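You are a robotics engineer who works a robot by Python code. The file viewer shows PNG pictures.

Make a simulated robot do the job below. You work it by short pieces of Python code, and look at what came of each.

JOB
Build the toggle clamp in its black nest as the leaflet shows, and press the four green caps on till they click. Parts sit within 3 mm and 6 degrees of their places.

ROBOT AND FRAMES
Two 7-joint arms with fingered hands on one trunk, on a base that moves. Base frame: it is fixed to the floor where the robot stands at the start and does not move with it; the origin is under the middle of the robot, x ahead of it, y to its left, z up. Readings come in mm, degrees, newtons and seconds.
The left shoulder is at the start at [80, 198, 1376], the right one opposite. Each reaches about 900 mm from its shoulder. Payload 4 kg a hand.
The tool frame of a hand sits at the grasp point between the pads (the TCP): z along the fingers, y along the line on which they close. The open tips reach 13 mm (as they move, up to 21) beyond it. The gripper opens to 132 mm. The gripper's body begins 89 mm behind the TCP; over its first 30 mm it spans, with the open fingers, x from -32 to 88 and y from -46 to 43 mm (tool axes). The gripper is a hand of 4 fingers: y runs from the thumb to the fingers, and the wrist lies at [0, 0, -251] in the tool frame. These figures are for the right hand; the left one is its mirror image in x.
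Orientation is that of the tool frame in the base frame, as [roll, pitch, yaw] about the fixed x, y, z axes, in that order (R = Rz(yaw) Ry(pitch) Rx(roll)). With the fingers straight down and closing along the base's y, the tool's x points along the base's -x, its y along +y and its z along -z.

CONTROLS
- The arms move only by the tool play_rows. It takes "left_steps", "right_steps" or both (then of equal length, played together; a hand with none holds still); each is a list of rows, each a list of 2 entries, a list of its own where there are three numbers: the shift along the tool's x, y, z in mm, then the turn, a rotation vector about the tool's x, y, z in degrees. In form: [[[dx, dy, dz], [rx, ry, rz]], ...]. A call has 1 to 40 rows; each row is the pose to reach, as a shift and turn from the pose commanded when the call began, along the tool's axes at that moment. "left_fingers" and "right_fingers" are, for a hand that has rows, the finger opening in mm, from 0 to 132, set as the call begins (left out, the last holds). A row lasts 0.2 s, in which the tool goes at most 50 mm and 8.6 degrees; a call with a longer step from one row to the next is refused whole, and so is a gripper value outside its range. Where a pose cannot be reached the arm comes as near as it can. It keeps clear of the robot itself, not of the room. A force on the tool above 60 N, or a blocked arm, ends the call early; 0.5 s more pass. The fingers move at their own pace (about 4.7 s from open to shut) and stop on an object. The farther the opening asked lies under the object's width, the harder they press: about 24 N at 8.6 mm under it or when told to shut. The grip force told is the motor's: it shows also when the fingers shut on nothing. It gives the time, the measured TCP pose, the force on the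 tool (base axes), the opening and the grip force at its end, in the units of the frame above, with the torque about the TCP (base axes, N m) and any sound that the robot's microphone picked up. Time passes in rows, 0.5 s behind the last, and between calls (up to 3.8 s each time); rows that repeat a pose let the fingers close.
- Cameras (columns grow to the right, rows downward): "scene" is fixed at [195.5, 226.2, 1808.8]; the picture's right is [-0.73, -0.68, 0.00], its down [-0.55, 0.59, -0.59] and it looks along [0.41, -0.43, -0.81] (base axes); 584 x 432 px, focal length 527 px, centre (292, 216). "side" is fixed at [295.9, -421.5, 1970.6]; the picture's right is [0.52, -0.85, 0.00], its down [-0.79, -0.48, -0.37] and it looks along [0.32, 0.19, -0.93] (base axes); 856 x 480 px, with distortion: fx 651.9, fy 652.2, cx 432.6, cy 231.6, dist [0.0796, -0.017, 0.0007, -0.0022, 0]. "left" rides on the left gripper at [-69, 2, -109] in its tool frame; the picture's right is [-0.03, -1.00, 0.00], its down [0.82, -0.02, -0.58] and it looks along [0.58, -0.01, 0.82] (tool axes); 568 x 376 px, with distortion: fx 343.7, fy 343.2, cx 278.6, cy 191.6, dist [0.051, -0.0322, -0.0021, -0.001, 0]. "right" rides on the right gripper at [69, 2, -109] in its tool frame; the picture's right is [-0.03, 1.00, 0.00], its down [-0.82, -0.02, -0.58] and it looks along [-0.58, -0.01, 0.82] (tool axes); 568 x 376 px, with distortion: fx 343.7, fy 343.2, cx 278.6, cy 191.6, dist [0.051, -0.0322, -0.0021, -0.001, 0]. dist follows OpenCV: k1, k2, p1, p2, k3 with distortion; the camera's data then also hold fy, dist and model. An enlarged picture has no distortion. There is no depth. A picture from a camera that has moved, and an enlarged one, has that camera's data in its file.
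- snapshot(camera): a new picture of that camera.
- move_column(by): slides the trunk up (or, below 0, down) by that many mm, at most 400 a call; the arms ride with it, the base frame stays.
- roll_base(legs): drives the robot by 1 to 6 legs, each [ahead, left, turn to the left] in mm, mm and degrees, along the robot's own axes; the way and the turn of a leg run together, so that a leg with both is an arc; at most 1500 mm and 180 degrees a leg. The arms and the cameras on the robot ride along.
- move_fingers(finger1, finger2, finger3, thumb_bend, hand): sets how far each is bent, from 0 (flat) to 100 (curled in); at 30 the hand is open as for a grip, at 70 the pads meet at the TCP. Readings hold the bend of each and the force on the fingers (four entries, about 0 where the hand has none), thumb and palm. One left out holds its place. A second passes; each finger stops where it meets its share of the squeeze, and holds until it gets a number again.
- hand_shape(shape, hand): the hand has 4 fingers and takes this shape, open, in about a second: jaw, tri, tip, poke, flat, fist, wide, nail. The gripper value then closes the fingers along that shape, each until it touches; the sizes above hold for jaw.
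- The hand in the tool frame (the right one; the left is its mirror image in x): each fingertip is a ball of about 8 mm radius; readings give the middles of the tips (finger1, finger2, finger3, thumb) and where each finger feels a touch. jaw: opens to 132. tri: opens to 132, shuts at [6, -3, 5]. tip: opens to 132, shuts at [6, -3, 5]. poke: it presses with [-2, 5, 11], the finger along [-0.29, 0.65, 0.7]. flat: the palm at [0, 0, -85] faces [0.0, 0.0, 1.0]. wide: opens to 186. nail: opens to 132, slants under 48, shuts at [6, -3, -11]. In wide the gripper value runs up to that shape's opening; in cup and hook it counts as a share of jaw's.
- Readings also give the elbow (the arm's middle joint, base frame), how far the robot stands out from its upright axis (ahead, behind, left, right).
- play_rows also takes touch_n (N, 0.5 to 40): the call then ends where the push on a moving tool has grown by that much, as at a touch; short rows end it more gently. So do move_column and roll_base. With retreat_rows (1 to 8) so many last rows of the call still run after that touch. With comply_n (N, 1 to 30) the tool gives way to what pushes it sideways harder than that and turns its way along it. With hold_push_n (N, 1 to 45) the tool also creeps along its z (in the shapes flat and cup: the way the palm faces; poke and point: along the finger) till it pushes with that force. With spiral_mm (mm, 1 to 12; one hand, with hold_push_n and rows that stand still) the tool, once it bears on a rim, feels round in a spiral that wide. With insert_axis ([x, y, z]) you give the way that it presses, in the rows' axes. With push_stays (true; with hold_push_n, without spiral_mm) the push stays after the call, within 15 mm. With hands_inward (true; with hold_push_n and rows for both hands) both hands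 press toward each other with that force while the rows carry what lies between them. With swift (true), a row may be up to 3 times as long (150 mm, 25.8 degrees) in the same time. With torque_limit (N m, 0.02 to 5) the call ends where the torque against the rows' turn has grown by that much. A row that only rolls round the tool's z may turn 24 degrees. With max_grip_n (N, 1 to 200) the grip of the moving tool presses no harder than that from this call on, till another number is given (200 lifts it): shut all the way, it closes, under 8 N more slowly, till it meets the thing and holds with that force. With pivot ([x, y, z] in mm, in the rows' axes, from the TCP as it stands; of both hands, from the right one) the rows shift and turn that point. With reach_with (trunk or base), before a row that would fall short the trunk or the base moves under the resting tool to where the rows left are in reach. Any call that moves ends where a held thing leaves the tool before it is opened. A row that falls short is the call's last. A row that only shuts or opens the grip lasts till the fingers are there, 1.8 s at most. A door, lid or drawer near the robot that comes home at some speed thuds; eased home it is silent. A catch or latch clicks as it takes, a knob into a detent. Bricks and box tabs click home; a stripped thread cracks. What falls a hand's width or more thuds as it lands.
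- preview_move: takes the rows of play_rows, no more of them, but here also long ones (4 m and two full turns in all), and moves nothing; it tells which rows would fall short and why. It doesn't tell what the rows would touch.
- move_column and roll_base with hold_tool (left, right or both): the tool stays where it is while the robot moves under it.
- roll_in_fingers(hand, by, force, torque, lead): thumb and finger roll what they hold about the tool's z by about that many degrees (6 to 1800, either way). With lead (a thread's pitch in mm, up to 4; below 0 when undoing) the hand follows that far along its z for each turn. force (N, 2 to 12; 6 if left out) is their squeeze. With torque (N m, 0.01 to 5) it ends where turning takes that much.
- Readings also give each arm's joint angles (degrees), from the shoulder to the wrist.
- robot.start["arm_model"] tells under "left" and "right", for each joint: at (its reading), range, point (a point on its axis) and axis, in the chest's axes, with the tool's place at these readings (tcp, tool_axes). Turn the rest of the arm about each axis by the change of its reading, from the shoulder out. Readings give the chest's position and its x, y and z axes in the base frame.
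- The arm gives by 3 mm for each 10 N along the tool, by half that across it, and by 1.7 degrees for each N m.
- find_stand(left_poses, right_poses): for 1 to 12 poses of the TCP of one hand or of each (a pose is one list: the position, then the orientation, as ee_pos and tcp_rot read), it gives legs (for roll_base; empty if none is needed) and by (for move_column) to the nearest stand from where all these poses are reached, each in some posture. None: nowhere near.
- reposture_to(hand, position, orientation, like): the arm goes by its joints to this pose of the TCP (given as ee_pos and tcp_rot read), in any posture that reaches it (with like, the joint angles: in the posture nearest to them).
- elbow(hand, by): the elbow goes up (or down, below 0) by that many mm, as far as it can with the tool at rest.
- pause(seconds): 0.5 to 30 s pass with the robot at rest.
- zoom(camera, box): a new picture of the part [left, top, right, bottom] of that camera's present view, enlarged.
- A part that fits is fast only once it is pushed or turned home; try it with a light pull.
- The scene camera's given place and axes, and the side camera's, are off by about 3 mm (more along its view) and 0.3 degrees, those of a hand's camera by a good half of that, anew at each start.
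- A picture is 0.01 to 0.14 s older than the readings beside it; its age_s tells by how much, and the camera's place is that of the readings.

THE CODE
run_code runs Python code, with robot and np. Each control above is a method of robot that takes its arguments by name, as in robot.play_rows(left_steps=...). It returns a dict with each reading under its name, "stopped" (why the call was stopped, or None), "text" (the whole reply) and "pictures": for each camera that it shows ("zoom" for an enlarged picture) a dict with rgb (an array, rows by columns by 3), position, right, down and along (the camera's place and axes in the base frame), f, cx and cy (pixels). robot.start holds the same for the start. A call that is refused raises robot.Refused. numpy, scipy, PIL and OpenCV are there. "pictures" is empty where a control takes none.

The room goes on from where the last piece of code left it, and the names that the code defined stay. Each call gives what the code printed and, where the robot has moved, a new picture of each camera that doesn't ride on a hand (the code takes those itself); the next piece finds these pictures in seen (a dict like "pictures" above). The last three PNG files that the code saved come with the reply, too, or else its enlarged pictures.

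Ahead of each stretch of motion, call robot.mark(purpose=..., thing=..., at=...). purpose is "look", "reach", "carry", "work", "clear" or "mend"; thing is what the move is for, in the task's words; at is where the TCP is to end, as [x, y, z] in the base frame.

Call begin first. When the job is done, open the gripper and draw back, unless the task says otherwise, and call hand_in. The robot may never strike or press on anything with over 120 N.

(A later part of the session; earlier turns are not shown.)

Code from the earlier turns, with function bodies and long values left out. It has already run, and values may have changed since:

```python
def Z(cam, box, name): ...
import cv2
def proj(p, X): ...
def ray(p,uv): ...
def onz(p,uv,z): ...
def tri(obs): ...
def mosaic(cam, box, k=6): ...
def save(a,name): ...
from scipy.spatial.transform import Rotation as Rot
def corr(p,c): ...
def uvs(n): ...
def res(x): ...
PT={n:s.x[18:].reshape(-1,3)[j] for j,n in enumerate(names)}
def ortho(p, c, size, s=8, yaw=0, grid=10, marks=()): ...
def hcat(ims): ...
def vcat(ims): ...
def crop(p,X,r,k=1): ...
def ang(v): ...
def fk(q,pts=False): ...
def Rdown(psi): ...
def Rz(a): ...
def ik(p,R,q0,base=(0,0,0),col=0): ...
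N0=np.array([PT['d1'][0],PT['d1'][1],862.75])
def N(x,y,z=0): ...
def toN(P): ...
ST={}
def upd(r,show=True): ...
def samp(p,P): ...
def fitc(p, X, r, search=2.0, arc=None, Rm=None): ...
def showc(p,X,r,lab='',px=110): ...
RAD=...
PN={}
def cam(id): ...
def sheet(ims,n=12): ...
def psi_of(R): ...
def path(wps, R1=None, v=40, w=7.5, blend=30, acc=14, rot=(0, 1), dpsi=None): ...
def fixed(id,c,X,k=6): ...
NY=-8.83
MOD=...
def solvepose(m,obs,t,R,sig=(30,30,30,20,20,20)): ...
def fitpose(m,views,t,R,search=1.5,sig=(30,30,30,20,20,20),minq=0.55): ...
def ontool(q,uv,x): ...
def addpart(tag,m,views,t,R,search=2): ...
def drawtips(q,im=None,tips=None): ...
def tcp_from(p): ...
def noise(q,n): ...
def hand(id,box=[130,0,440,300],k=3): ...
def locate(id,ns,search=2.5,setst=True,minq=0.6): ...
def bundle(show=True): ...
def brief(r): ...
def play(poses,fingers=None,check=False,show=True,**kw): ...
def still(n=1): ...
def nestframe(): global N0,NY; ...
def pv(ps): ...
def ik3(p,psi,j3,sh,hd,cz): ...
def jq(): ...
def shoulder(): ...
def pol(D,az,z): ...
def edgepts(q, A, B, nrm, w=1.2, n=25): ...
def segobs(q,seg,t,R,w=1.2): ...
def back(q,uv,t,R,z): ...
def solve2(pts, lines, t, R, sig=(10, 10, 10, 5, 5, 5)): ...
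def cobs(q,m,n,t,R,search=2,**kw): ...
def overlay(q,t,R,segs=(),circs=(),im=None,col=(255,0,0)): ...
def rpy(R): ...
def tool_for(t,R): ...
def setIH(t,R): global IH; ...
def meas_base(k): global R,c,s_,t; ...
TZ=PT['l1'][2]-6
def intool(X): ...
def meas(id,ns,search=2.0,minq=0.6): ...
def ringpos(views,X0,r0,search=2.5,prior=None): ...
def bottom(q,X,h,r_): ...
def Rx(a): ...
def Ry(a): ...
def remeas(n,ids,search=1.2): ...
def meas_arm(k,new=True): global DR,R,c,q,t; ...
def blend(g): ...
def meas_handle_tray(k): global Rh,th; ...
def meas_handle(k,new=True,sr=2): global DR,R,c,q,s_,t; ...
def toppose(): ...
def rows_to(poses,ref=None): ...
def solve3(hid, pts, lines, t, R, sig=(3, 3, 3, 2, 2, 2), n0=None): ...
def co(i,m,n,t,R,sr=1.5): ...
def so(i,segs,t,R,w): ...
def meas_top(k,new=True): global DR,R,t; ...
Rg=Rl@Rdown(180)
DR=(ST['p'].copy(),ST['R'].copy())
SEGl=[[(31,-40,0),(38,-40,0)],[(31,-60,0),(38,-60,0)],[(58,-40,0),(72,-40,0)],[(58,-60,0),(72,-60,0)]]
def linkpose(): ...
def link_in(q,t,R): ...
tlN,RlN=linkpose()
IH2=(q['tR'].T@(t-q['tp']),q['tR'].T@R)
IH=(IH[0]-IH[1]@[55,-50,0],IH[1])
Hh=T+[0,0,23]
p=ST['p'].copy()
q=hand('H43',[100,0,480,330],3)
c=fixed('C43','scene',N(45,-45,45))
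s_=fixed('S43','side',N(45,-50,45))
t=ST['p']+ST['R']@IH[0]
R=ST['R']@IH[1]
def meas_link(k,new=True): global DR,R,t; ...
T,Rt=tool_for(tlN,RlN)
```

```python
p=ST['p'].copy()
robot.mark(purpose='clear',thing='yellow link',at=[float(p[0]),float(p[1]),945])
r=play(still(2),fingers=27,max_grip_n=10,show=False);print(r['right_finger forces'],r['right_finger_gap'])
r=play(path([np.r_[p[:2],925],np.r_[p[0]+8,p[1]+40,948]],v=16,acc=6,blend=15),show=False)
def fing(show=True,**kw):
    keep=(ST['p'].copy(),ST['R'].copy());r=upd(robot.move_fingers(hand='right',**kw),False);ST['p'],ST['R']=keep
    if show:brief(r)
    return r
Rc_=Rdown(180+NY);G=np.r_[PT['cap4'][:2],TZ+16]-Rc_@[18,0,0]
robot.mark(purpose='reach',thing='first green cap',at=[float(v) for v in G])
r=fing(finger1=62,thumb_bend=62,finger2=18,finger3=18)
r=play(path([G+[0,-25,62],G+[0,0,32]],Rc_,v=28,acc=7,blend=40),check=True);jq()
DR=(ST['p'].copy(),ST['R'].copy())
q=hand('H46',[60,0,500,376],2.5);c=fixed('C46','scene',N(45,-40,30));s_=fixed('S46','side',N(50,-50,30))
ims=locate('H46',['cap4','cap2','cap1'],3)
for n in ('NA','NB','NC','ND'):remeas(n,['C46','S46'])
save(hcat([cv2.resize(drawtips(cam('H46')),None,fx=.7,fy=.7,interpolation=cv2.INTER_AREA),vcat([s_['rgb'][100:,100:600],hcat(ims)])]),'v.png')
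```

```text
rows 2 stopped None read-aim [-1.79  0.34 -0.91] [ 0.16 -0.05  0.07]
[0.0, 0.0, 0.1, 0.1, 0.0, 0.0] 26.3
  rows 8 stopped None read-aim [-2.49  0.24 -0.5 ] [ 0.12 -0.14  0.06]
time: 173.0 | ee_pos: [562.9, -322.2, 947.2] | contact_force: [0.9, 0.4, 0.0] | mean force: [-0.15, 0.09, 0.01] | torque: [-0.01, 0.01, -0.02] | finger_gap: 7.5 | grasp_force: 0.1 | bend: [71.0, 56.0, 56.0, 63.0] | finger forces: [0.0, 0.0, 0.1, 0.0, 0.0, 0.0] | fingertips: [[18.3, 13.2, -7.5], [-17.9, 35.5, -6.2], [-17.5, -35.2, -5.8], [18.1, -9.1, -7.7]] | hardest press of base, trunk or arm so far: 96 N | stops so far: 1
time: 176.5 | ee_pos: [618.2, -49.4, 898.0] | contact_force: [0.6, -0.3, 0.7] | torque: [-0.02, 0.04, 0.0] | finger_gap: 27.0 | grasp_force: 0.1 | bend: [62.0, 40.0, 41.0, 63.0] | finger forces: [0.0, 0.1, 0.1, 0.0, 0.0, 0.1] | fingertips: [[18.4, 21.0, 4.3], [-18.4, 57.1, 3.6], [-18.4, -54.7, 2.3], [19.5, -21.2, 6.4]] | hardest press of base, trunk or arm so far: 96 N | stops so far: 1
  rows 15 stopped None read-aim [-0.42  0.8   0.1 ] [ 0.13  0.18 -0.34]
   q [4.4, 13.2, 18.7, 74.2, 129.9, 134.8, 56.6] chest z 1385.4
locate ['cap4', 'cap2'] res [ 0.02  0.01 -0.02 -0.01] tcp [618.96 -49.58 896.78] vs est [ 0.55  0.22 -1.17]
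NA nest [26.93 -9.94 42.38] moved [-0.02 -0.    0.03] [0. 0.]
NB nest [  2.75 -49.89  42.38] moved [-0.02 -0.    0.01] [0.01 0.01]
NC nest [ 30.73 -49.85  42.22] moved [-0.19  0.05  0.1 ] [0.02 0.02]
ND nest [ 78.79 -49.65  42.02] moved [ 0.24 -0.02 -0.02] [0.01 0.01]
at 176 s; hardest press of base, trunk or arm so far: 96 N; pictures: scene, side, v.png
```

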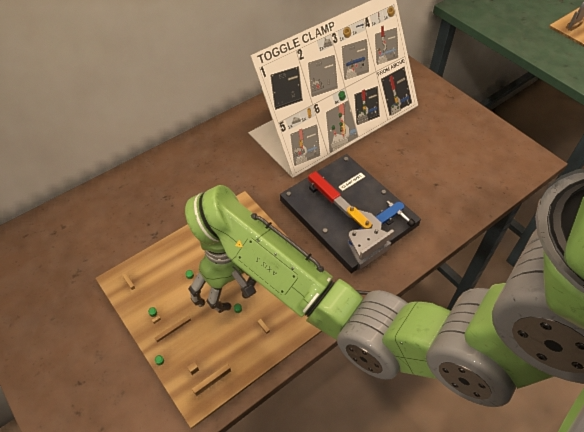

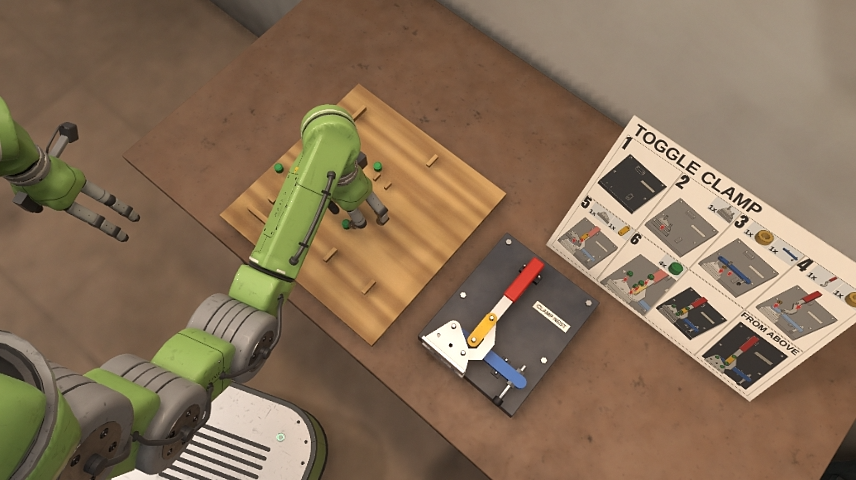

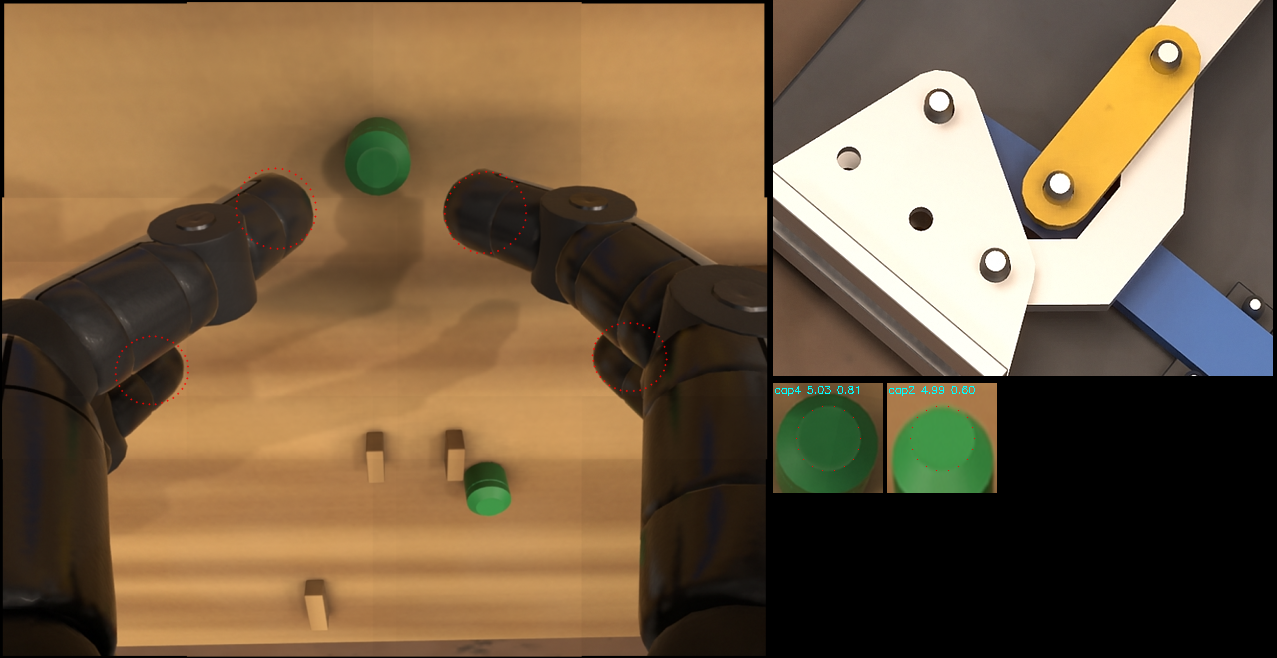

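```python
print(fitc(cam('St'),PT['cap4']-[0,0,2.5],8,1.5,arc=(-30,130)),PT['cap4'],bottom(cam('H46'),PT['cap4'],14.5,8))
blend(0.75);G[2]=TZ+15.5
r=play(path([G+[0,0,20],G],Rc_,v=5,acc=3,blend=6,rot=(0,.5)),touch_n=3)
DR=(ST['p'].copy(),ST['R'].copy())
q=hand('H47',[150,20,420,260],3);ims=locate('H47',['cap4'],2.2,minq=0.5);print('cap in tool',intool(PT['cap4']))
save(hcat([cv2.resize(q['rgb'],None,fx=.6,fy=.6,interpolation=cv2.INTER_AREA),vcat(ims)]),'v.png')
```

```text
(array([600.81, -47.41, 861.91]), np.float64(7.995166002130593), 1.0) [600.84 -47.4  864.41] (array([600.93, -47.43, 849.91]), np.float64(7.9997128071009564), 1.0)
time: 178.6 | ee_pos: [619.2, -50.1, 865.8] | contact_force: [0.3, 0.5, 0.2] | torque: [0.0, -0.04, 0.0] | finger_gap: 27.0 | grasp_force: 0.0 | bend: [62.0, 27.0, 32.0, 63.0] | finger forces: [0.0, 0.0, 0.1, 0.0, 0.0, 0.1] | fingertips: [[18.4, 21.0, 4.3], [-18.0, 77.1, 3.5], [-17.6, -71.0, 3.7], [19.5, -21.2, 6.4]] | hardest press of base, trunk or arm so far: 96 N | stops so far: 1
  rows 8 stopped None read-aim [0.58 0.1  0.4 ] [-0.23 -0.17  0.26]
locate ['cap4'] res [-0.    0.01] tcp [619.32 -50.32 865.56] vs est [ 0.61 -0.13  0.1 ]
cap in tool [18.71  0.04  1.12]
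at 179 s; hardest press of base, trunk or arm so far: 96 N; pictures: scene, side, v.png
```

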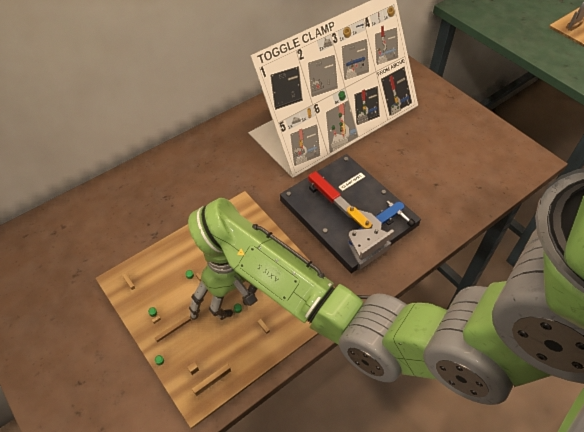

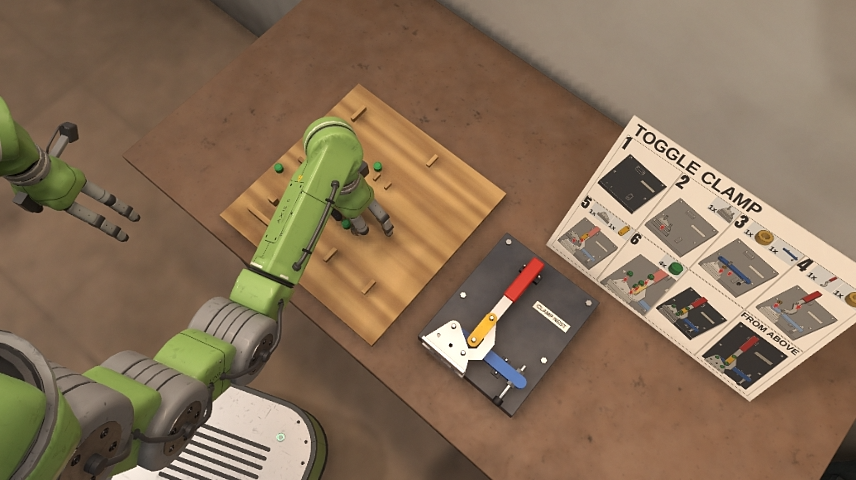

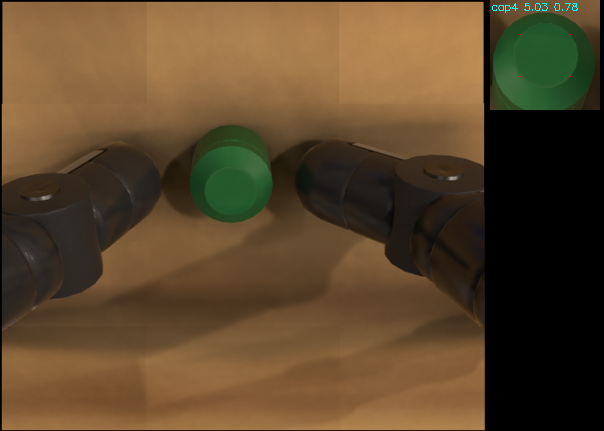

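```python
r=fing(finger1=72,thumb_bend=72,finger2=30,finger3=30)
q=hand('H48',[150,20,420,260],3)
save(cv2.resize(q['rgb'],None,fx=.6,fy=.6,interpolation=cv2.INTER_AREA),'v.png')
```

```text
time: 179.8 | ee_pos: [618.6, -51.7, 865.3] | contact_force: [-0.9, -1.7, 1.2] | mean force: [0.0, -0.26, 1.06] | torque: [0.04, 0.04, 0.0] | finger_gap: 11.8 | grasp_force: 7.2 | bend: [63.0, 30.0, 31.0, 70.0] | finger forces: [8.3, 0.0, 0.0, 0.0, 6.5, 0.1] | fingertips: [[18.3, 20.0, 6.3], [-18.1, 74.4, 5.2], [-18.4, -71.9, 5.9], [17.8, -7.1, 4.7]] | touch: [[17.5, 14.5, 7.9], -, -, [17.3, -1.8, 4.8]] | hardest press of base, trunk or arm so far: 96 N | stops so far: 1
at 180 s; hardest press of base, trunk or arm so far: 96 N; pictures: scene, side, v.png
```

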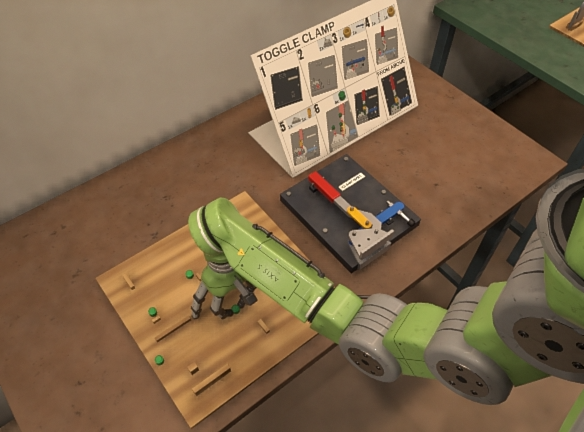

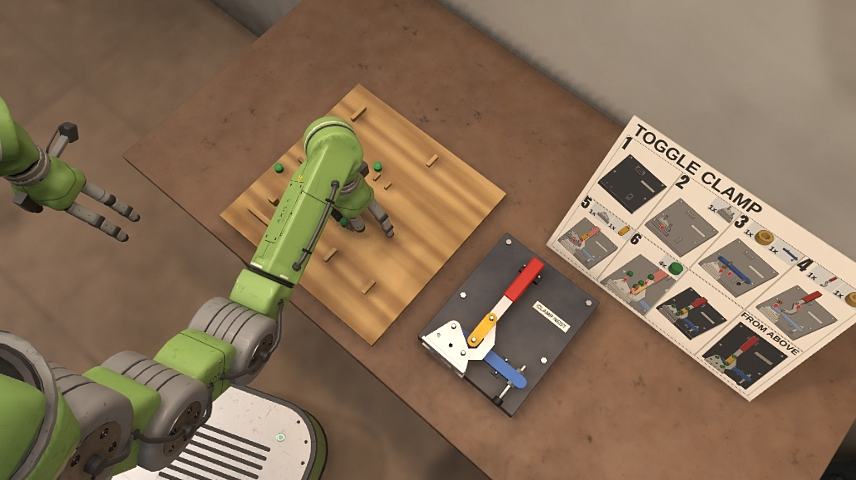

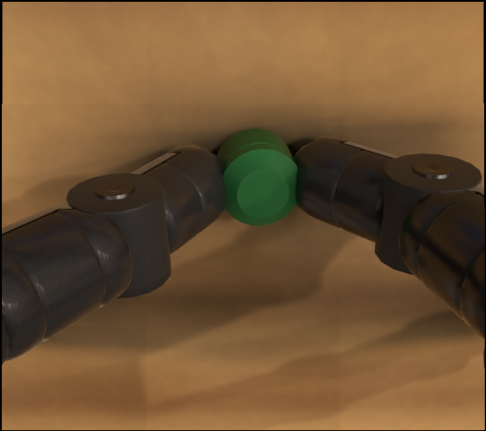

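```python
def capobs(i,t,R,sr):
    v=cam(i);out=[];a=ang(R.T@(v['position']-t));txt=''
    for m,r0,arc,mq in (([0,0,0],5.0,None,0.55),([0,0,-2.5],8.0,(a+130,a+230),0.75),([0,0,-14.5],8.0,(a-50,a+50),0.75)):
        X,rr,ql=fitc(v,t+R@np.array(m,float),r0,sr,arc=arc,Rm=R);ok=ql>=mq and abs(rr-r0)<0.2
        txt+=f' {ql:.2f}'+('' if ok else 'x')
        if ok:out.append((i,m,proj(v,X)))
    print('  ',i,txt,end='');return out
def isgreen(i,X):
    c_=samp(cam(i),np.array(X,float).reshape(1,1,3))[0,0];return c_[1]>1.6*c_[0] and c_[1]>1.2*c_[2]
CAPC=[([0,0,0],5),([0,0,-2.5],8),([0,0,-14.5],8)]
def cap_in_hand(k,sr=2.5):
    global IH
    q=cam('H'+k);t=q['tp']+q['tR']@IH[0];R=q['tR']@IH[1];t0,R0=t,R
    for s in (sr,1):t,R=solve2([(q,m,u) for _,m,u in capobs('H'+k,t,R,s)],[],t0,R0,sig=(2,2,.4,8,8,1))
    IH=(q['tR'].T@(t-q['tp']),q['tR'].T@R);print('cap in tool',IH[0],'axis tilt',np.degrees(R[:2,2]))
def meas_cap(k,pin,sr=1.6,hint=True):
    global t,R,DR
    DR=(ST['p'].copy(),ST['R'].copy())
    hand('H'+k,[70,0,490,260],3);fixed('C'+k,'scene',PT[pin]);fixed('S'+k,'side',PT[pin])
    n0=PN['H'+k].copy();ims=locate('H'+k,[n for n in REF if n!=pin],2.5,minq=0.7)
    t=ST['p']+ST['R']@IH[0];R=ST['R']@IH[1];t0,R0=t,R
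    for s in (sr,0.8):
        t,R=solve3('H'+k,sum([capobs(c_+k,t,R,s) for c_ in 'HCS' if isgreen(c_+k,t)],[]),[],t0,R0,sig=(1.5,1.5,.7,4,4,1),n0=n0)
    print('top',toN(t),'mouth-pin',Rz(-NY)@(t+R@[0,0,-14.5]-PT[pin]),'tilt',Rz(-NY)[:2,:2]@np.degrees(R[:2,2]),'hand vs est',ST['p']-DR[0]);setIH(t,R);print('in tool',IH[0])
    sh_=[]
    for c_,rad,kk in (('H',200,1),('C',80,2.5),('S',80,2.5)):
        v=dict(cam(c_+k));X=t+R@[0,0,-10];im=crop(v,X,rad,kk);u=proj(v,X);v.update(rgb=im,f=v['f']*kk,cx=(v['cx']-u[0]+rad)*kk,cy=(v['cy']-u[1]+rad)*kk);sh_.append(overlay(v,t,R,circs=CAPC))
    save(hcat(sh_),'v.png')
# holes of the top plate serve as further marks
RAD.update(T1=3.32,T2=3.32);PT['T1']=N(0,0,32.8);PT['T2']=N(0,-26,32.8)
remeas('T1',['C46','S46']);remeas('T2',['C46','S46'])
REF=['NA','NB','NC','ND','T1','T2','g1','g2']
IH=(np.array([18.3,6.6,1.3]),ST['R'].T@Rx(-4));cap_in_hand('48')
def capaim(pin,h,Rbase):
    # tool pose that holds the cap upright with its mouth h over the pin's tip
    a=Rbase@IH[1][:,2];v=np.cross(a,[0,0,1.]);Rt=Rot.from_rotvec(v/max(1e-9,np.linalg.norm(v))*np.arcsin(np.linalg.norm(v))).as_matrix()@Rbase
    return PT[pin]+[0,0,h+14.5]-Rt@IH[0],Rt
Hh,Rt=capaim('NA',7,Rc_)
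robot.mark(purpose='carry',thing='first green cap onto the left base pin',at=[float(v) for v in Hh-[0,0,16]])
p=ST['p'].copy()
r=play(path([p+[0,0,60],Hh+[6,25,16],Hh],Rt,v=24,acc=6,blend=40,rot=(0.15,0.9)),check=True);jq()
meas_cap('49','NA',2.5)
```

```text
T1 nest [ 0.24  0.08 32.89] moved [0.25 0.04 0.09] [0.01 0.01]
T2 nest [  0.17 -25.93  32.86] moved [0.18 0.04 0.06] [0.04 0.04]
   H48  0.89 0.97 0.79  res [-0.07 -0.    0.1   0.   -0.01 -0.  ] sd [0.19 0.06 0.4  0.33 0.35 1.  ]
   H48  0.89 0.97 0.79  res [-0.02  0.01  0.02 -0.02 -0.    0.  ] sd [0.19 0.05 0.4  0.31 0.35 1.  ]
cap in tool [17.88  6.19  1.29] axis tilt [0.67 6.  ]
time: 183.8 | ee_pos: [544.2, -329.4, 928.8] | contact_force: [0.7, 0.2, 0.0] | torque: [0.02, 0.01, 0.01] | finger_gap: 12.1 | grasp_force: 6.0 | bend: [62.0, 30.0, 31.0, 71.0] | finger forces: [6.0, 0.0, 0.0, 0.1, 6.2, 0.1] | fingertips: [[18.2, 21.2, 7.8], [-18.1, 74.4, 5.2], [-18.4, -71.9, 5.9], [17.6, -5.5, 4.0]] | touch: [[18.1, 15.2, 5.8], -, -, [18.1, 0.4, 5.6]] | hardest press of base, trunk or arm so far: 96 N | stops so far: 1
  rows 18 stopped None read-aim [-1.45 -1.75 -0.98] [0.01 0.02 0.15]
   q [44.7, 6.3, 32.6, 70.7, 126.8, 146.5, 9.0] chest z 1385.6
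locate ['NB', 'NC', 'ND', 'T1', 'T2'] res [-0.01  0.02  0.01  0.01  0.02 -0.   -0.02 -0.01 -0.   -0.02] tcp [ 545.47 -329.71  928.85] vs est [ 0.54 -1.18 -0.44]
   H49  0.86 1.00 0.91   C49  0.37x 0.74x 0.56x
  res [-0.14  0.06  0.24 -0.08 -0.01  0.01 -0.01  0.02  0.01  0.01  0.01 -0.   -0.01 -0.    0.   -0.02] sd [0.35 0.14 0.69 0.53 0.42 1.  ]
   H49  0.90 0.91 0.88   C49  0.87 0.71x 0.35x
  res [-0.08  0.01  0.07 -0.16 -0.01  0.01 -0.05 -0.06 -0.02  0.04 -0.    0.03 -0.   -0.    0.02  0.01  0.01 -0.01] sd [0.08 0.07 0.16 0.36 0.32 1.  ]
top [ 26.69 -10.52  63.94] mouth-pin [-0.1  -1.54  7.1 ] tilt [-0.59  3.79] hand vs est [ 0.52 -1.17 -0.49]
in tool [18.21  7.85  0.4 ]
at 184 s; hardest press of base, trunk or arm so far: 96 N; pictures: scene, side, v.png
```

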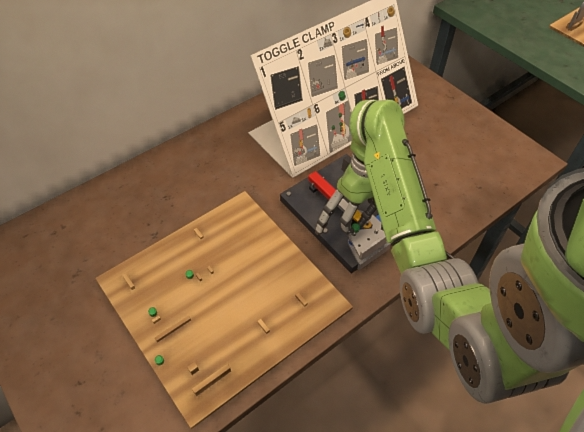

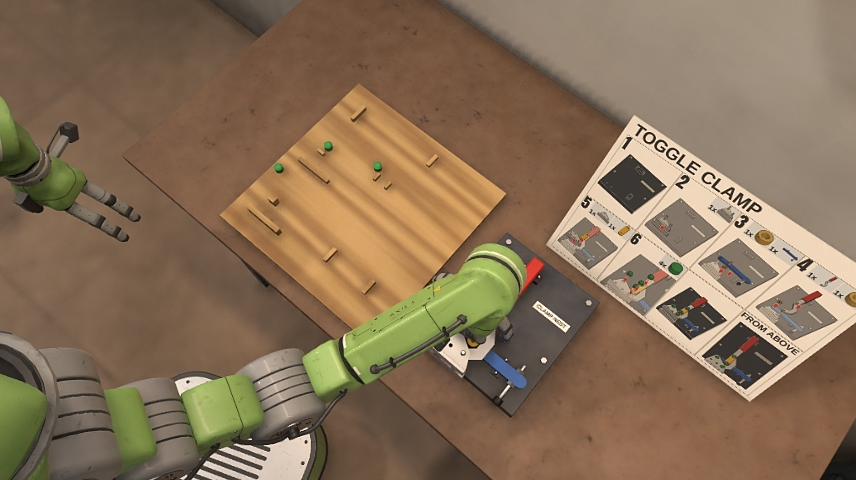

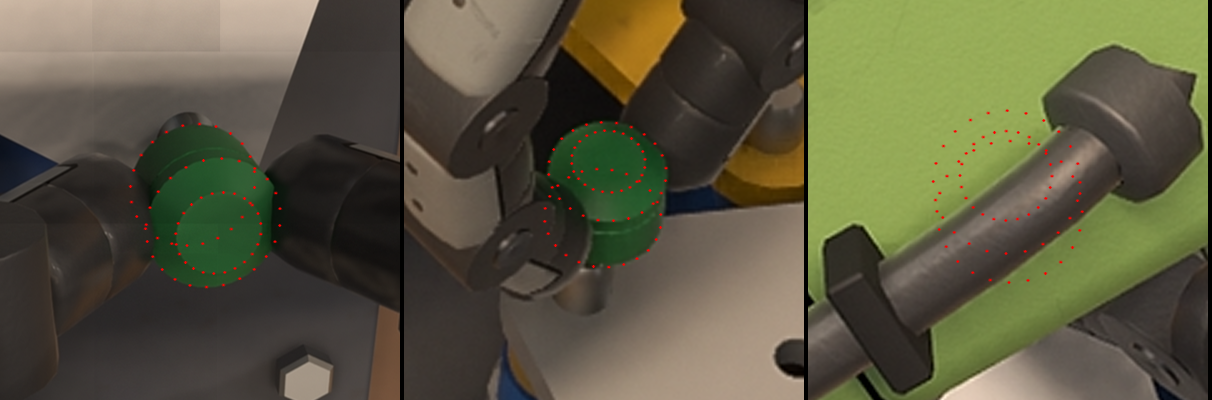

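```python
blend(0.75);P1,Rt=capaim('NA',2,ST['R'])
r=play(path([P1],Rt,v=2.5,acc=2.5,w=2),touch_n=3,show=False);print(r['right_finger forces'])
meas_cap('50','NA')
```

```text
rows 4 stopped None read-aim [-0.07  0.42  0.07] [ 0.13 -0.03 -0.41]
[6.0, 0.1, 0.0, 0.1, 6.2, 0.1]
locate ['NB', 'ND', 'T1', 'T2'] res [ 0.02 -0.02 -0.05  0.    0.01  0.03  0.02 -0.01] tcp [ 545.71 -329.39  923.38] vs est [-0.05 -0.33  0.33]
   H50  0.90 0.88 0.74x   C50  0.96 0.74x 0.38x
  res [-0.02 -0.03  0.01 -0.01 -0.02 -0.03 -0.    0.01 -0.03  0.01  0.02  0.02  0.02 -0.01] sd [0.07 0.06 0.13 1.8  1.74 1.  ]
   H50  0.90 0.85 0.68x   C50  0.91 0.76 0.62x
  res [-0.05 -0.03  0.04  0.01 -0.07  0.02  0.05 -0.04  0.    0.   -0.03  0.01  0.01  0.02  0.02 -0.01] sd [0.07 0.07 0.11 1.55 1.48 1.  ]
top [ 26.78 -10.1   59.47] mouth-pin [-0.21  0.31  2.6 ] tilt [ 0.2  -1.85] hand vs est [-0.06 -0.34  0.32]
in tool [18.4   7.89  0.12]
at 185 s; hardest press of base, trunk or arm so far: 96 N; pictures: scene, side, v.png
```

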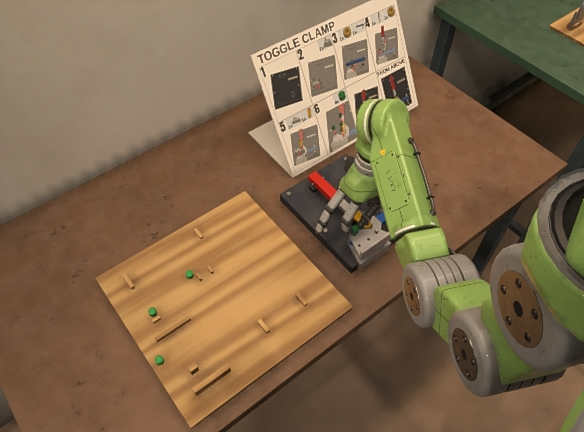

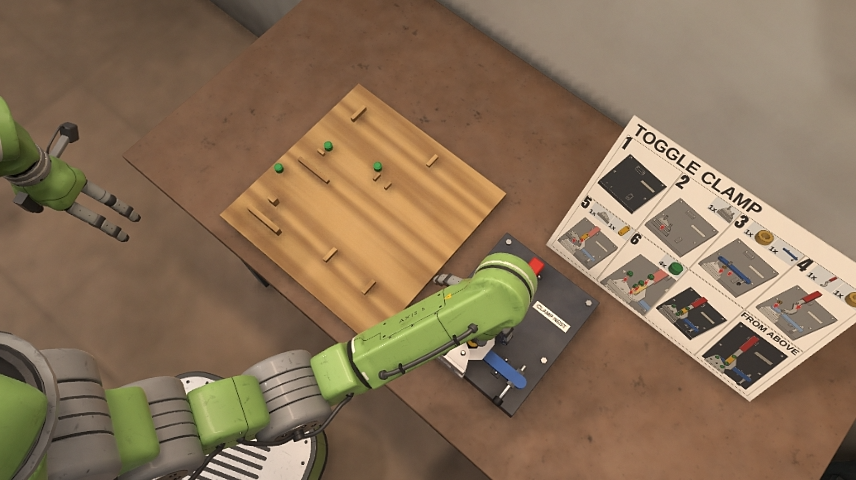

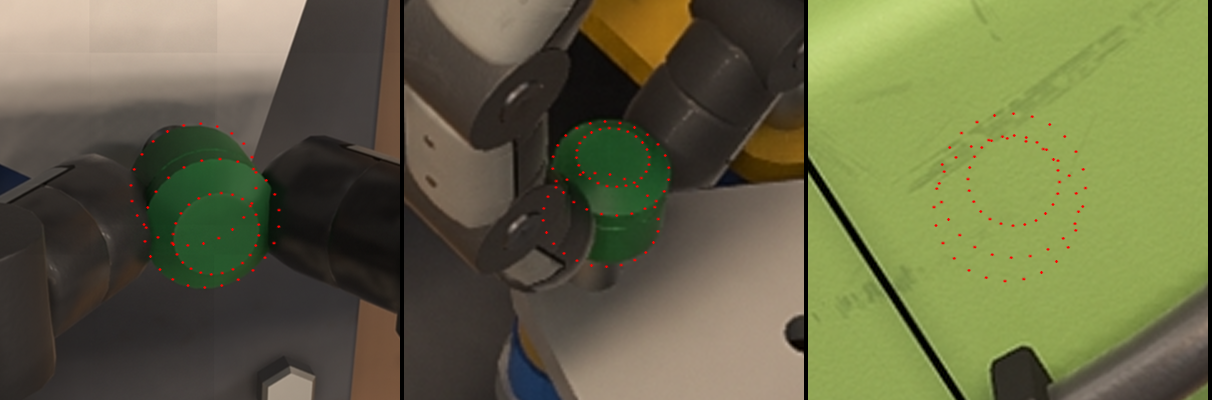

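```python
d=PT['NA']-t;d[2]=0;p=ST['p']+0.7*d;z0=toN(t)[2]
r=play([(p+[0,0,z-z0],ST['R']) for z in np.arange(58.7,46.9,-1.0)],touch_n=6)
meas_cap('51','NA',2)
```

```text
time: 187.7 | ee_pos: [546.8, -328.9, 912.3] | contact_force: [-0.6, -2.2, 1.1] | torque: [0.01, 0.05, 0.05] | finger_gap: 12.0 | grasp_force: 6.7 | bend: [62.0, 30.0, 31.0, 71.0] | finger forces: [5.5, 0.1, 0.1, 0.0, 7.8, 0.0] | fingertips: [[18.2, 21.2, 7.8], [-18.1, 74.4, 5.2], [-18.4, -71.9, 5.9], [17.6, -5.5, 4.0]] | touch: [[17.7, 14.5, 6.5], -, -, [18.5, -1.0, 4.1]] | hardest press of base, trunk or arm so far: 96 N | stops so far: 1
  rows 12 stopped None read-aim [0.97 0.4  0.71] [-0.08  0.11 -0.01]
locate ['NB', 'ND', 'T1', 'T2'] res [-0.    0.01  0.01  0.02 -0.   -0.01  0.01 -0.01] tcp [ 546.66 -328.63  912.81] vs est [0.68 0.61 1.11]
   H51  0.64 0.91 0.85   C51  0.38x 0.71x 0.53x
  res [-0.15 -0.14  0.35  0.26 -0.01 -0.01 -0.    0.01  0.    0.01 -0.   -0.    0.01 -0.02] sd [0.37 0.17 0.69 0.58 0.63 1.  ]
   H51  0.96 0.88 0.88   C51  0.69 0.76 0.74x
  res [-0.1  -0.01  0.2   0.16 -0.02 -0.02  0.17  0.09 -0.07 -0.01  0.01 -0.01  0.01  0.   -0.03 -0.02  0.   -0.03] sd [0.08 0.08 0.14 0.43 0.35 1.  ]
top [27.8  -9.34 49.56] mouth-pin [-0.01  0.31 -7.28] tilt [3.48 1.16] hand vs est [0.69 0.6  1.16]
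in tool [18.2   7.88 -0.49]
at 188 s; hardest press of base, trunk or arm so far: 96 N; pictures: scene, side, v.png
```

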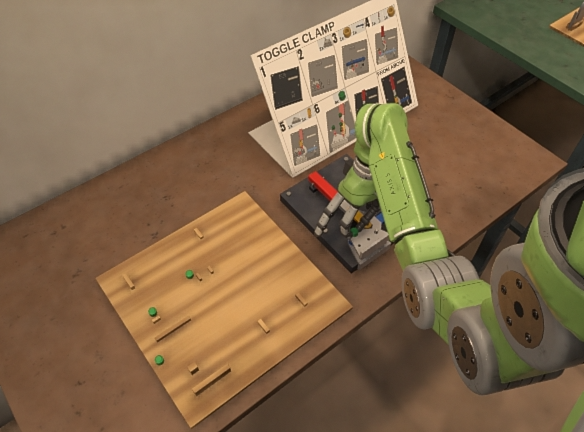

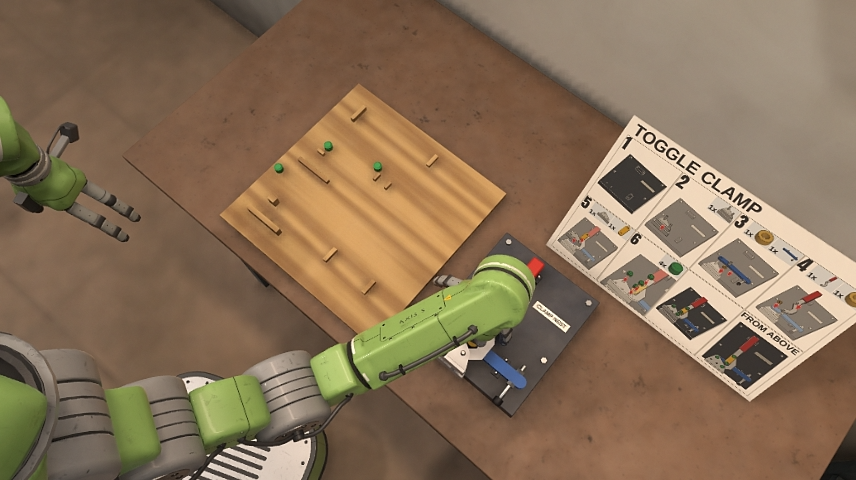

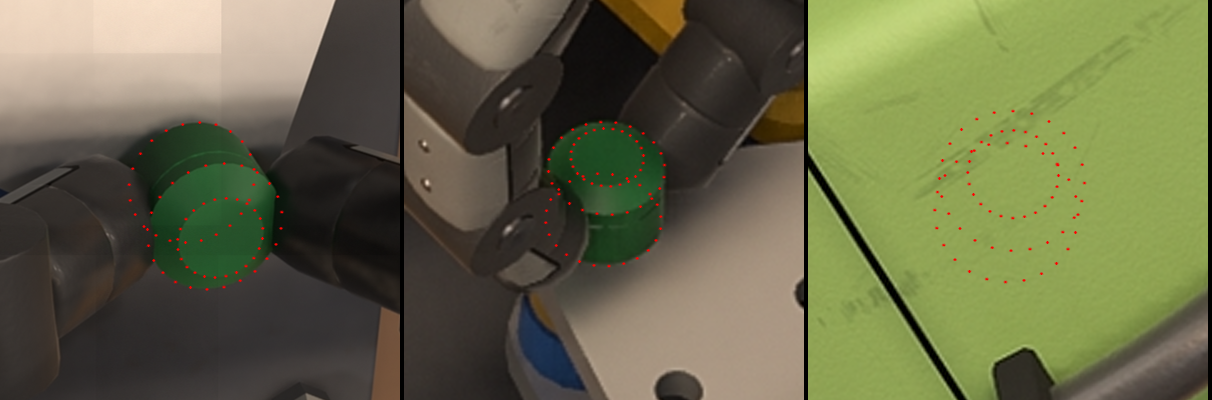

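```python
robot.mark(purpose='work',thing='press the first green cap on till it clicks',at=[float(v) for v in PT['NA']+[0,0,5]-Rc_@[18,0,14.5]])
r=fing(False,finger1=59,thumb_bend=68);print(r['right_finger forces'],r['right_fingertips'])
p=ST['p'].copy();P1=PT['NA']+[0,0,7.2+5]-Rc_@[18,0,14.5]
r=play(path([p+[0,0,20],P1],Rc_,v=8,acc=5,blend=4,rot=(0.5,1)),show=False)
r=fing(finger1=71,thumb_bend=71)
DR=(ST['p'].copy(),ST['R'].copy())
q=hand('H52',[70,0,490,260],3);c=fixed('C52','scene',PT['NA'])
ims=locate('H52',[n for n in REF if n!='NA'],2.5,minq=0.7);print('pin in tool',intool(PT['NA']))
save(hcat([cv2.resize(q['rgb'],None,fx=.55,fy=.55,interpolation=cv2.INTER_AREA),c['rgb']]),'v.png')
```

```text
[0.1, 0.1, 0.0, 0.1, 4.5, 0.0] [[18.0, 23.6, 7.1], [-18.1, 74.4, 5.2], [-17.7, -74.1, 4.8], [17.7, -8.6, 5.9]]
  rows 5 stopped None read-aim [-0.04  0.66 -1.8 ] [-0.1   0.02  0.26]
time: 191.6 | ee_pos: [546.7, -320.9, 932.5] | contact_force: [0.0, -0.6, 0.4] | mean force: [-0.29, -0.19, 0.09] | torque: [-0.03, 0.02, -0.04] | finger_gap: 5.4 | grasp_force: 0.0 | bend: [66.0, 30.0, 30.0, 71.0] | finger forces: [0.1, 0.0, 0.0, 0.0, 0.0, 0.0] | fingertips: [[18.3, 14.3, 5.9], [-18.1, 74.4, 5.2], [-17.7, -74.1, 4.8], [18.5, -6.9, 5.1]] | hardest press of base, trunk or arm so far: 96 N | stops so far: 1
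locate ['NB', 'NC', 'ND', 'T1', 'T2', 'g1'] res [ 0.   -0.01  0.02 -0.02  0.04  0.02 -0.04  0.02  0.01 -0.02 -0.01  0.  ] tcp [ 546.86 -320.63  932.84] vs est [ 0.12  0.73 -1.29]
pin in tool [17.98 -0.77 25.15]
at 192 s; hardest press of base, trunk or arm so far: 96 N; pictures: scene, side, v.png
```

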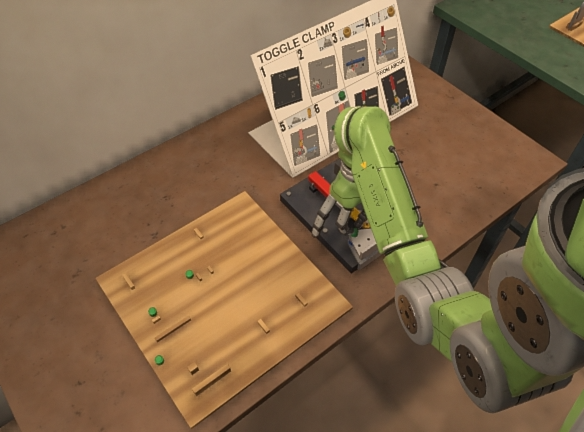

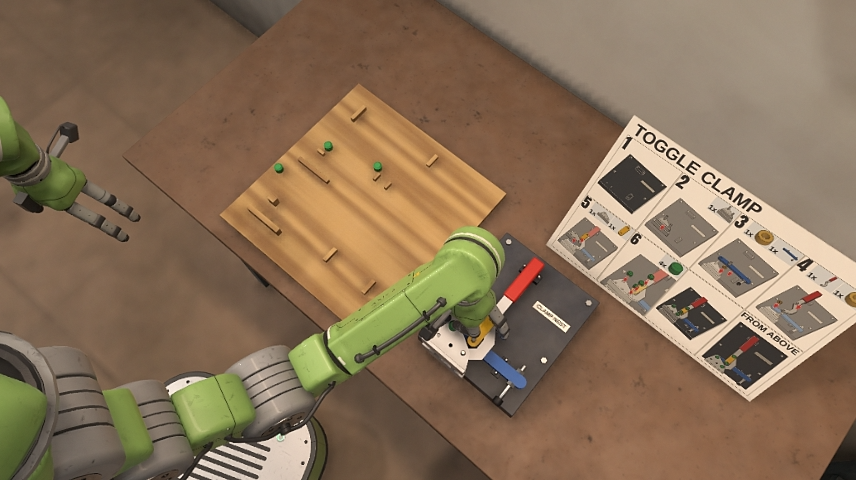

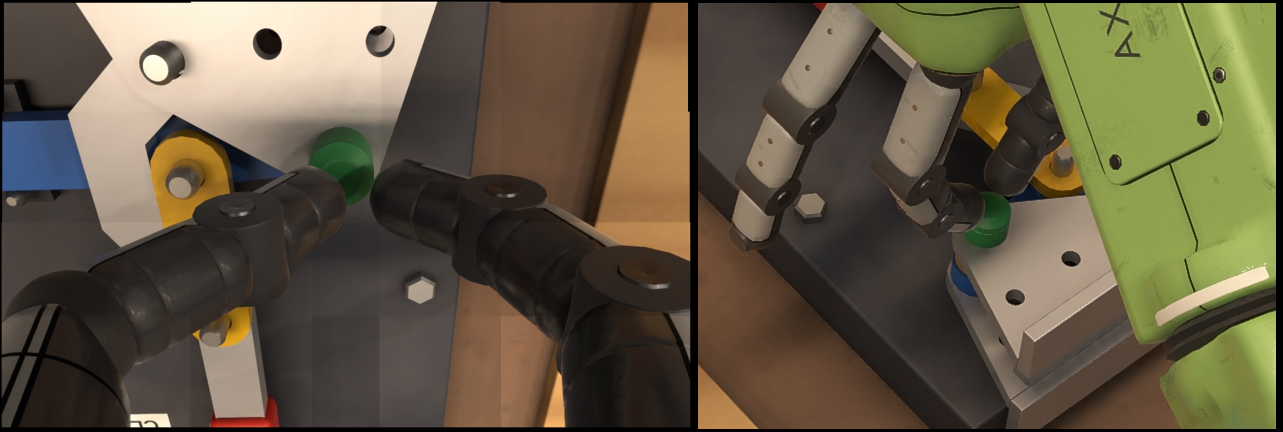

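```python
p=ST['p'].copy();p[:2]+=0.7*((PT['NA']-Rc_@[18,0,0])[:2]-p[:2])
r=play([(p-[0,0,z],Rc_) for z in (0.4,1,1.6,2.2,2.8,3.6,4.6,5.8,7,8.2,9.4,10.6,11.8,13,14,15,16)],touch_n=22)
DR=(ST['p'].copy(),ST['R'].copy())
q=hand('H53',[70,0,490,260],3);c=fixed('C53','scene',PT['NA'])
ims=locate('H53',[n for n in REF if n!='NA'],2.5,minq=0.7);print('pin in tool',intool(PT['NA']))
save(hcat([cv2.resize(overlay(cam('H53'),np.r_[PT['NA'][:2],N0[2]+47.4],np.eye(3),circs=CAPC)[100:500,380:880],None,fx=1,fy=1),cv2.resize(overlay(c,np.r_[PT['NA'][:2],N0[2]+47.4],np.eye(3),circs=CAPC)[130:300,200:380],None,fx=2.4,fy=2.4)]),'v.png')
```

```text
time: 195.5 | ee_pos: [547.9, -320.1, 925.3] | contact_force: [0.1, 3.4, 14.9] | torque: [0.12, 0.24, -0.1] | finger_gap: 0.1 | grasp_force: 8.9 | bend: [71.0, 30.0, 30.0, 71.0] | finger forces: [12.7, 0.1, 0.0, 0.1, 5.1, 0.0] | fingertips: [[17.9, 7.3, 3.7], [-18.1, 74.4, 5.2], [-17.7, -74.1, 4.8], [18.7, -6.8, 4.9]] | touch: [[17.3, 5.7, 11.7], -, -, [19.2, -5.2, 10.5]] | heard: snap | hardest press of base, trunk or arm so far: 96 N | stops so far: 1
  rows 17 stopped None read-aim [1.12 1.11 8.46] [-0.1   0.02  0.16]
locate ['NB', 'NC', 'ND', 'T1', 'T2'] res [-0.   -0.01  0.01 -0.    0.03  0.02 -0.04  0.02  0.01 -0.02] tcp [ 547.67 -320.39  924.76] vs est [ 0.72  0.66 -0.54]
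pin in tool [18.74 -1.17 17.07]
at 195 s; hardest press of base, trunk or arm so far: 96 N; pictures: scene, side, v.png
```

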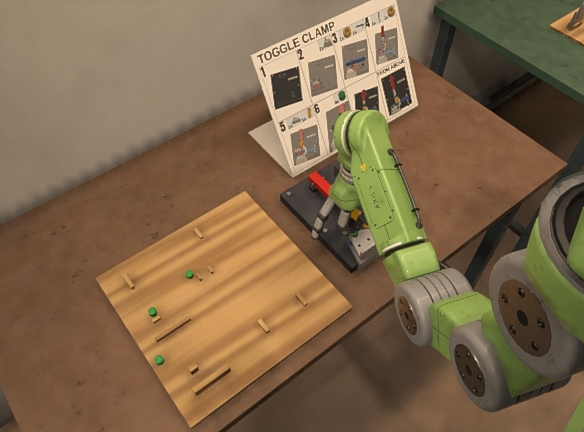

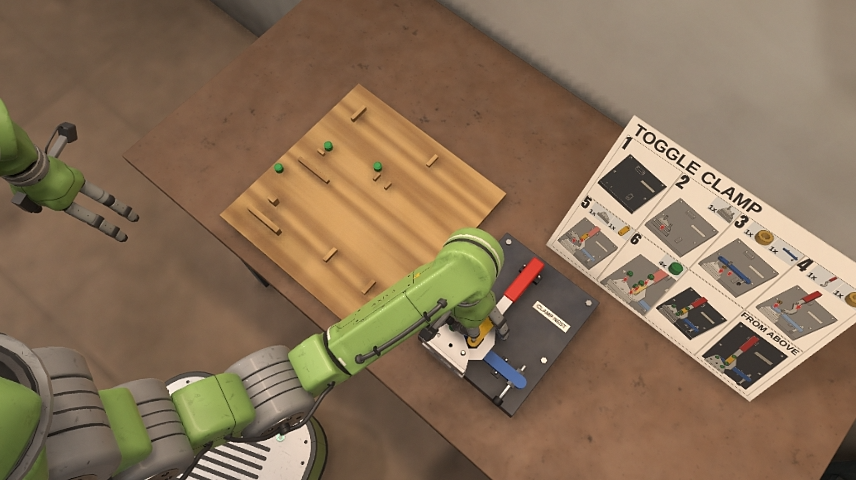

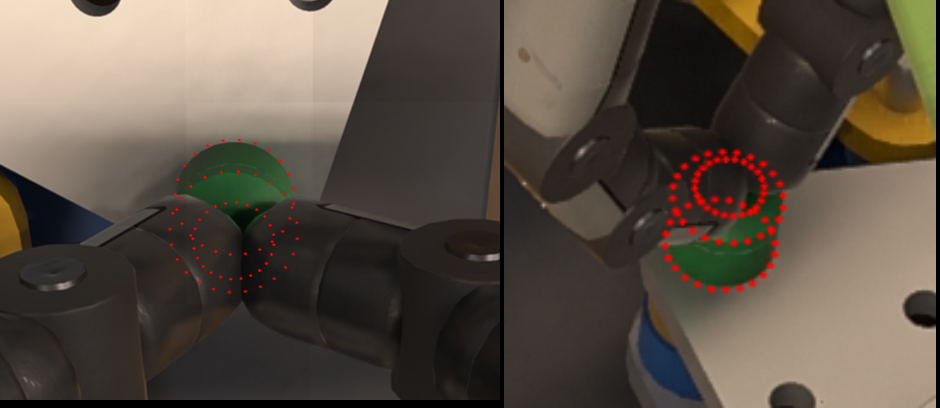

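```python
ST['p'][2]=p[2]-16
def go_cap(name,psi,k,label,prev):
    global G,Rg,DR
    Rg=Rdown(psi);G=np.r_[PT[name][:2],TZ+15.5]-Rg@[18.2,0,0]
    robot.mark(purpose='clear',thing=prev,at=[float(ST['p'][0]),float(ST['p'][1]),940])
    r=play(path([np.r_[ST['p'][:2],940]],v=10,acc=6),show=False)
    robot.mark(purpose='reach',thing=label,at=[float(v) for v in G])
    fing(False,finger1=63,thumb_bend=63)
    u=(ST['p']-G)[:2];u=u/np.linalg.norm(u)
    r=play(path([G+np.r_[28*u,62],G+[0,0,28]],Rg,v=30,acc=7,blend=40,rot=(0.1,0.85)),check=True);jq()
    DR=(ST['p'].copy(),ST['R'].copy())
    q=hand('H'+k,[130,0,440,260],3);ims=locate('H'+k,[name],2.5,minq=0.55)
    return ims
def capstate(pins,k):
    fixed('C'+k,'scene',N(45,-40,40));fixed('S'+k,'side',N(45,-40,40));ims=[]
    for n in pins:
        RAD['top'+n]=5;PT['top'+n]=np.r_[PT[n][:2],N0[2]+47.8];remeas('top'+n,[i for i in ('C'+k,'S'+k) if isgreen(i,PT['top'+n])],1.5)
ims=go_cap('cap2',200,'54','second green cap','first green cap')
capstate(['NA'],'54')
for n in ('NB','NC','ND'):remeas(n,['S54'])
save(hcat([cv2.resize(overlay(cam('H54'),PT['cap2'],np.eye(3),circs=CAPC),None,fx=.55,fy=.55,interpolation=cv2.INTER_AREA),cam('S54')['rgb'][60:,100:600],vcat(ims)]),'v.png')
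```

```text
rows 4 stopped stopped in row 3 (right hand): the held thing left the tool; the commanded pose is now the measured one read-aim [-1.47 -1.91 -7.8 ] [ 0.03 -0.03  0.07]
time: 201.7 | ee_pos: [746.5, -26.5, 892.1] | contact_force: [-0.8, 0.1, 0.5] | torque: [0.01, 0.01, 0.02] | finger_gap: 23.7 | grasp_force: 0.1 | bend: [63.0, 30.0, 30.0, 63.0] | finger forces: [0.1, 0.0, 0.0, 0.1, 0.1, 0.0] | fingertips: [[17.9, 18.9, 4.8], [-18.1, 74.4, 5.2], [-17.7, -74.1, 4.8], [18.1, -19.9, 6.3]] | hardest press of base, trunk or arm so far: 96 N | stops so far: 1
  rows 17 stopped None read-aim [-1.23 -0.86 -1.3 ] [ 0.22 -0.03  0.1 ]
   q [3.9, 53.5, -2.2, 33.2, 148.7, 101.7, 46.4] chest z 1385.1
locate ['cap2'] res [-0.   -0.01] tcp [746.91 -26.94 891.95] vs est [-0.21 -0.88 -0.8 ]
topNA not seen
NB nest [  2.66 -49.88  42.38] moved [-0.09  0.02  0.  ] one view
NC nest [ 30.66 -49.82  42.22] moved [-0.06  0.03  0.  ] one view
ND nest [ 78.7  -49.6   42.02] moved [-0.08  0.07  0.  ] one view
at 202 s; hardest press of base, trunk or arm so far: 96 N; pictures: scene, side, v.png
```

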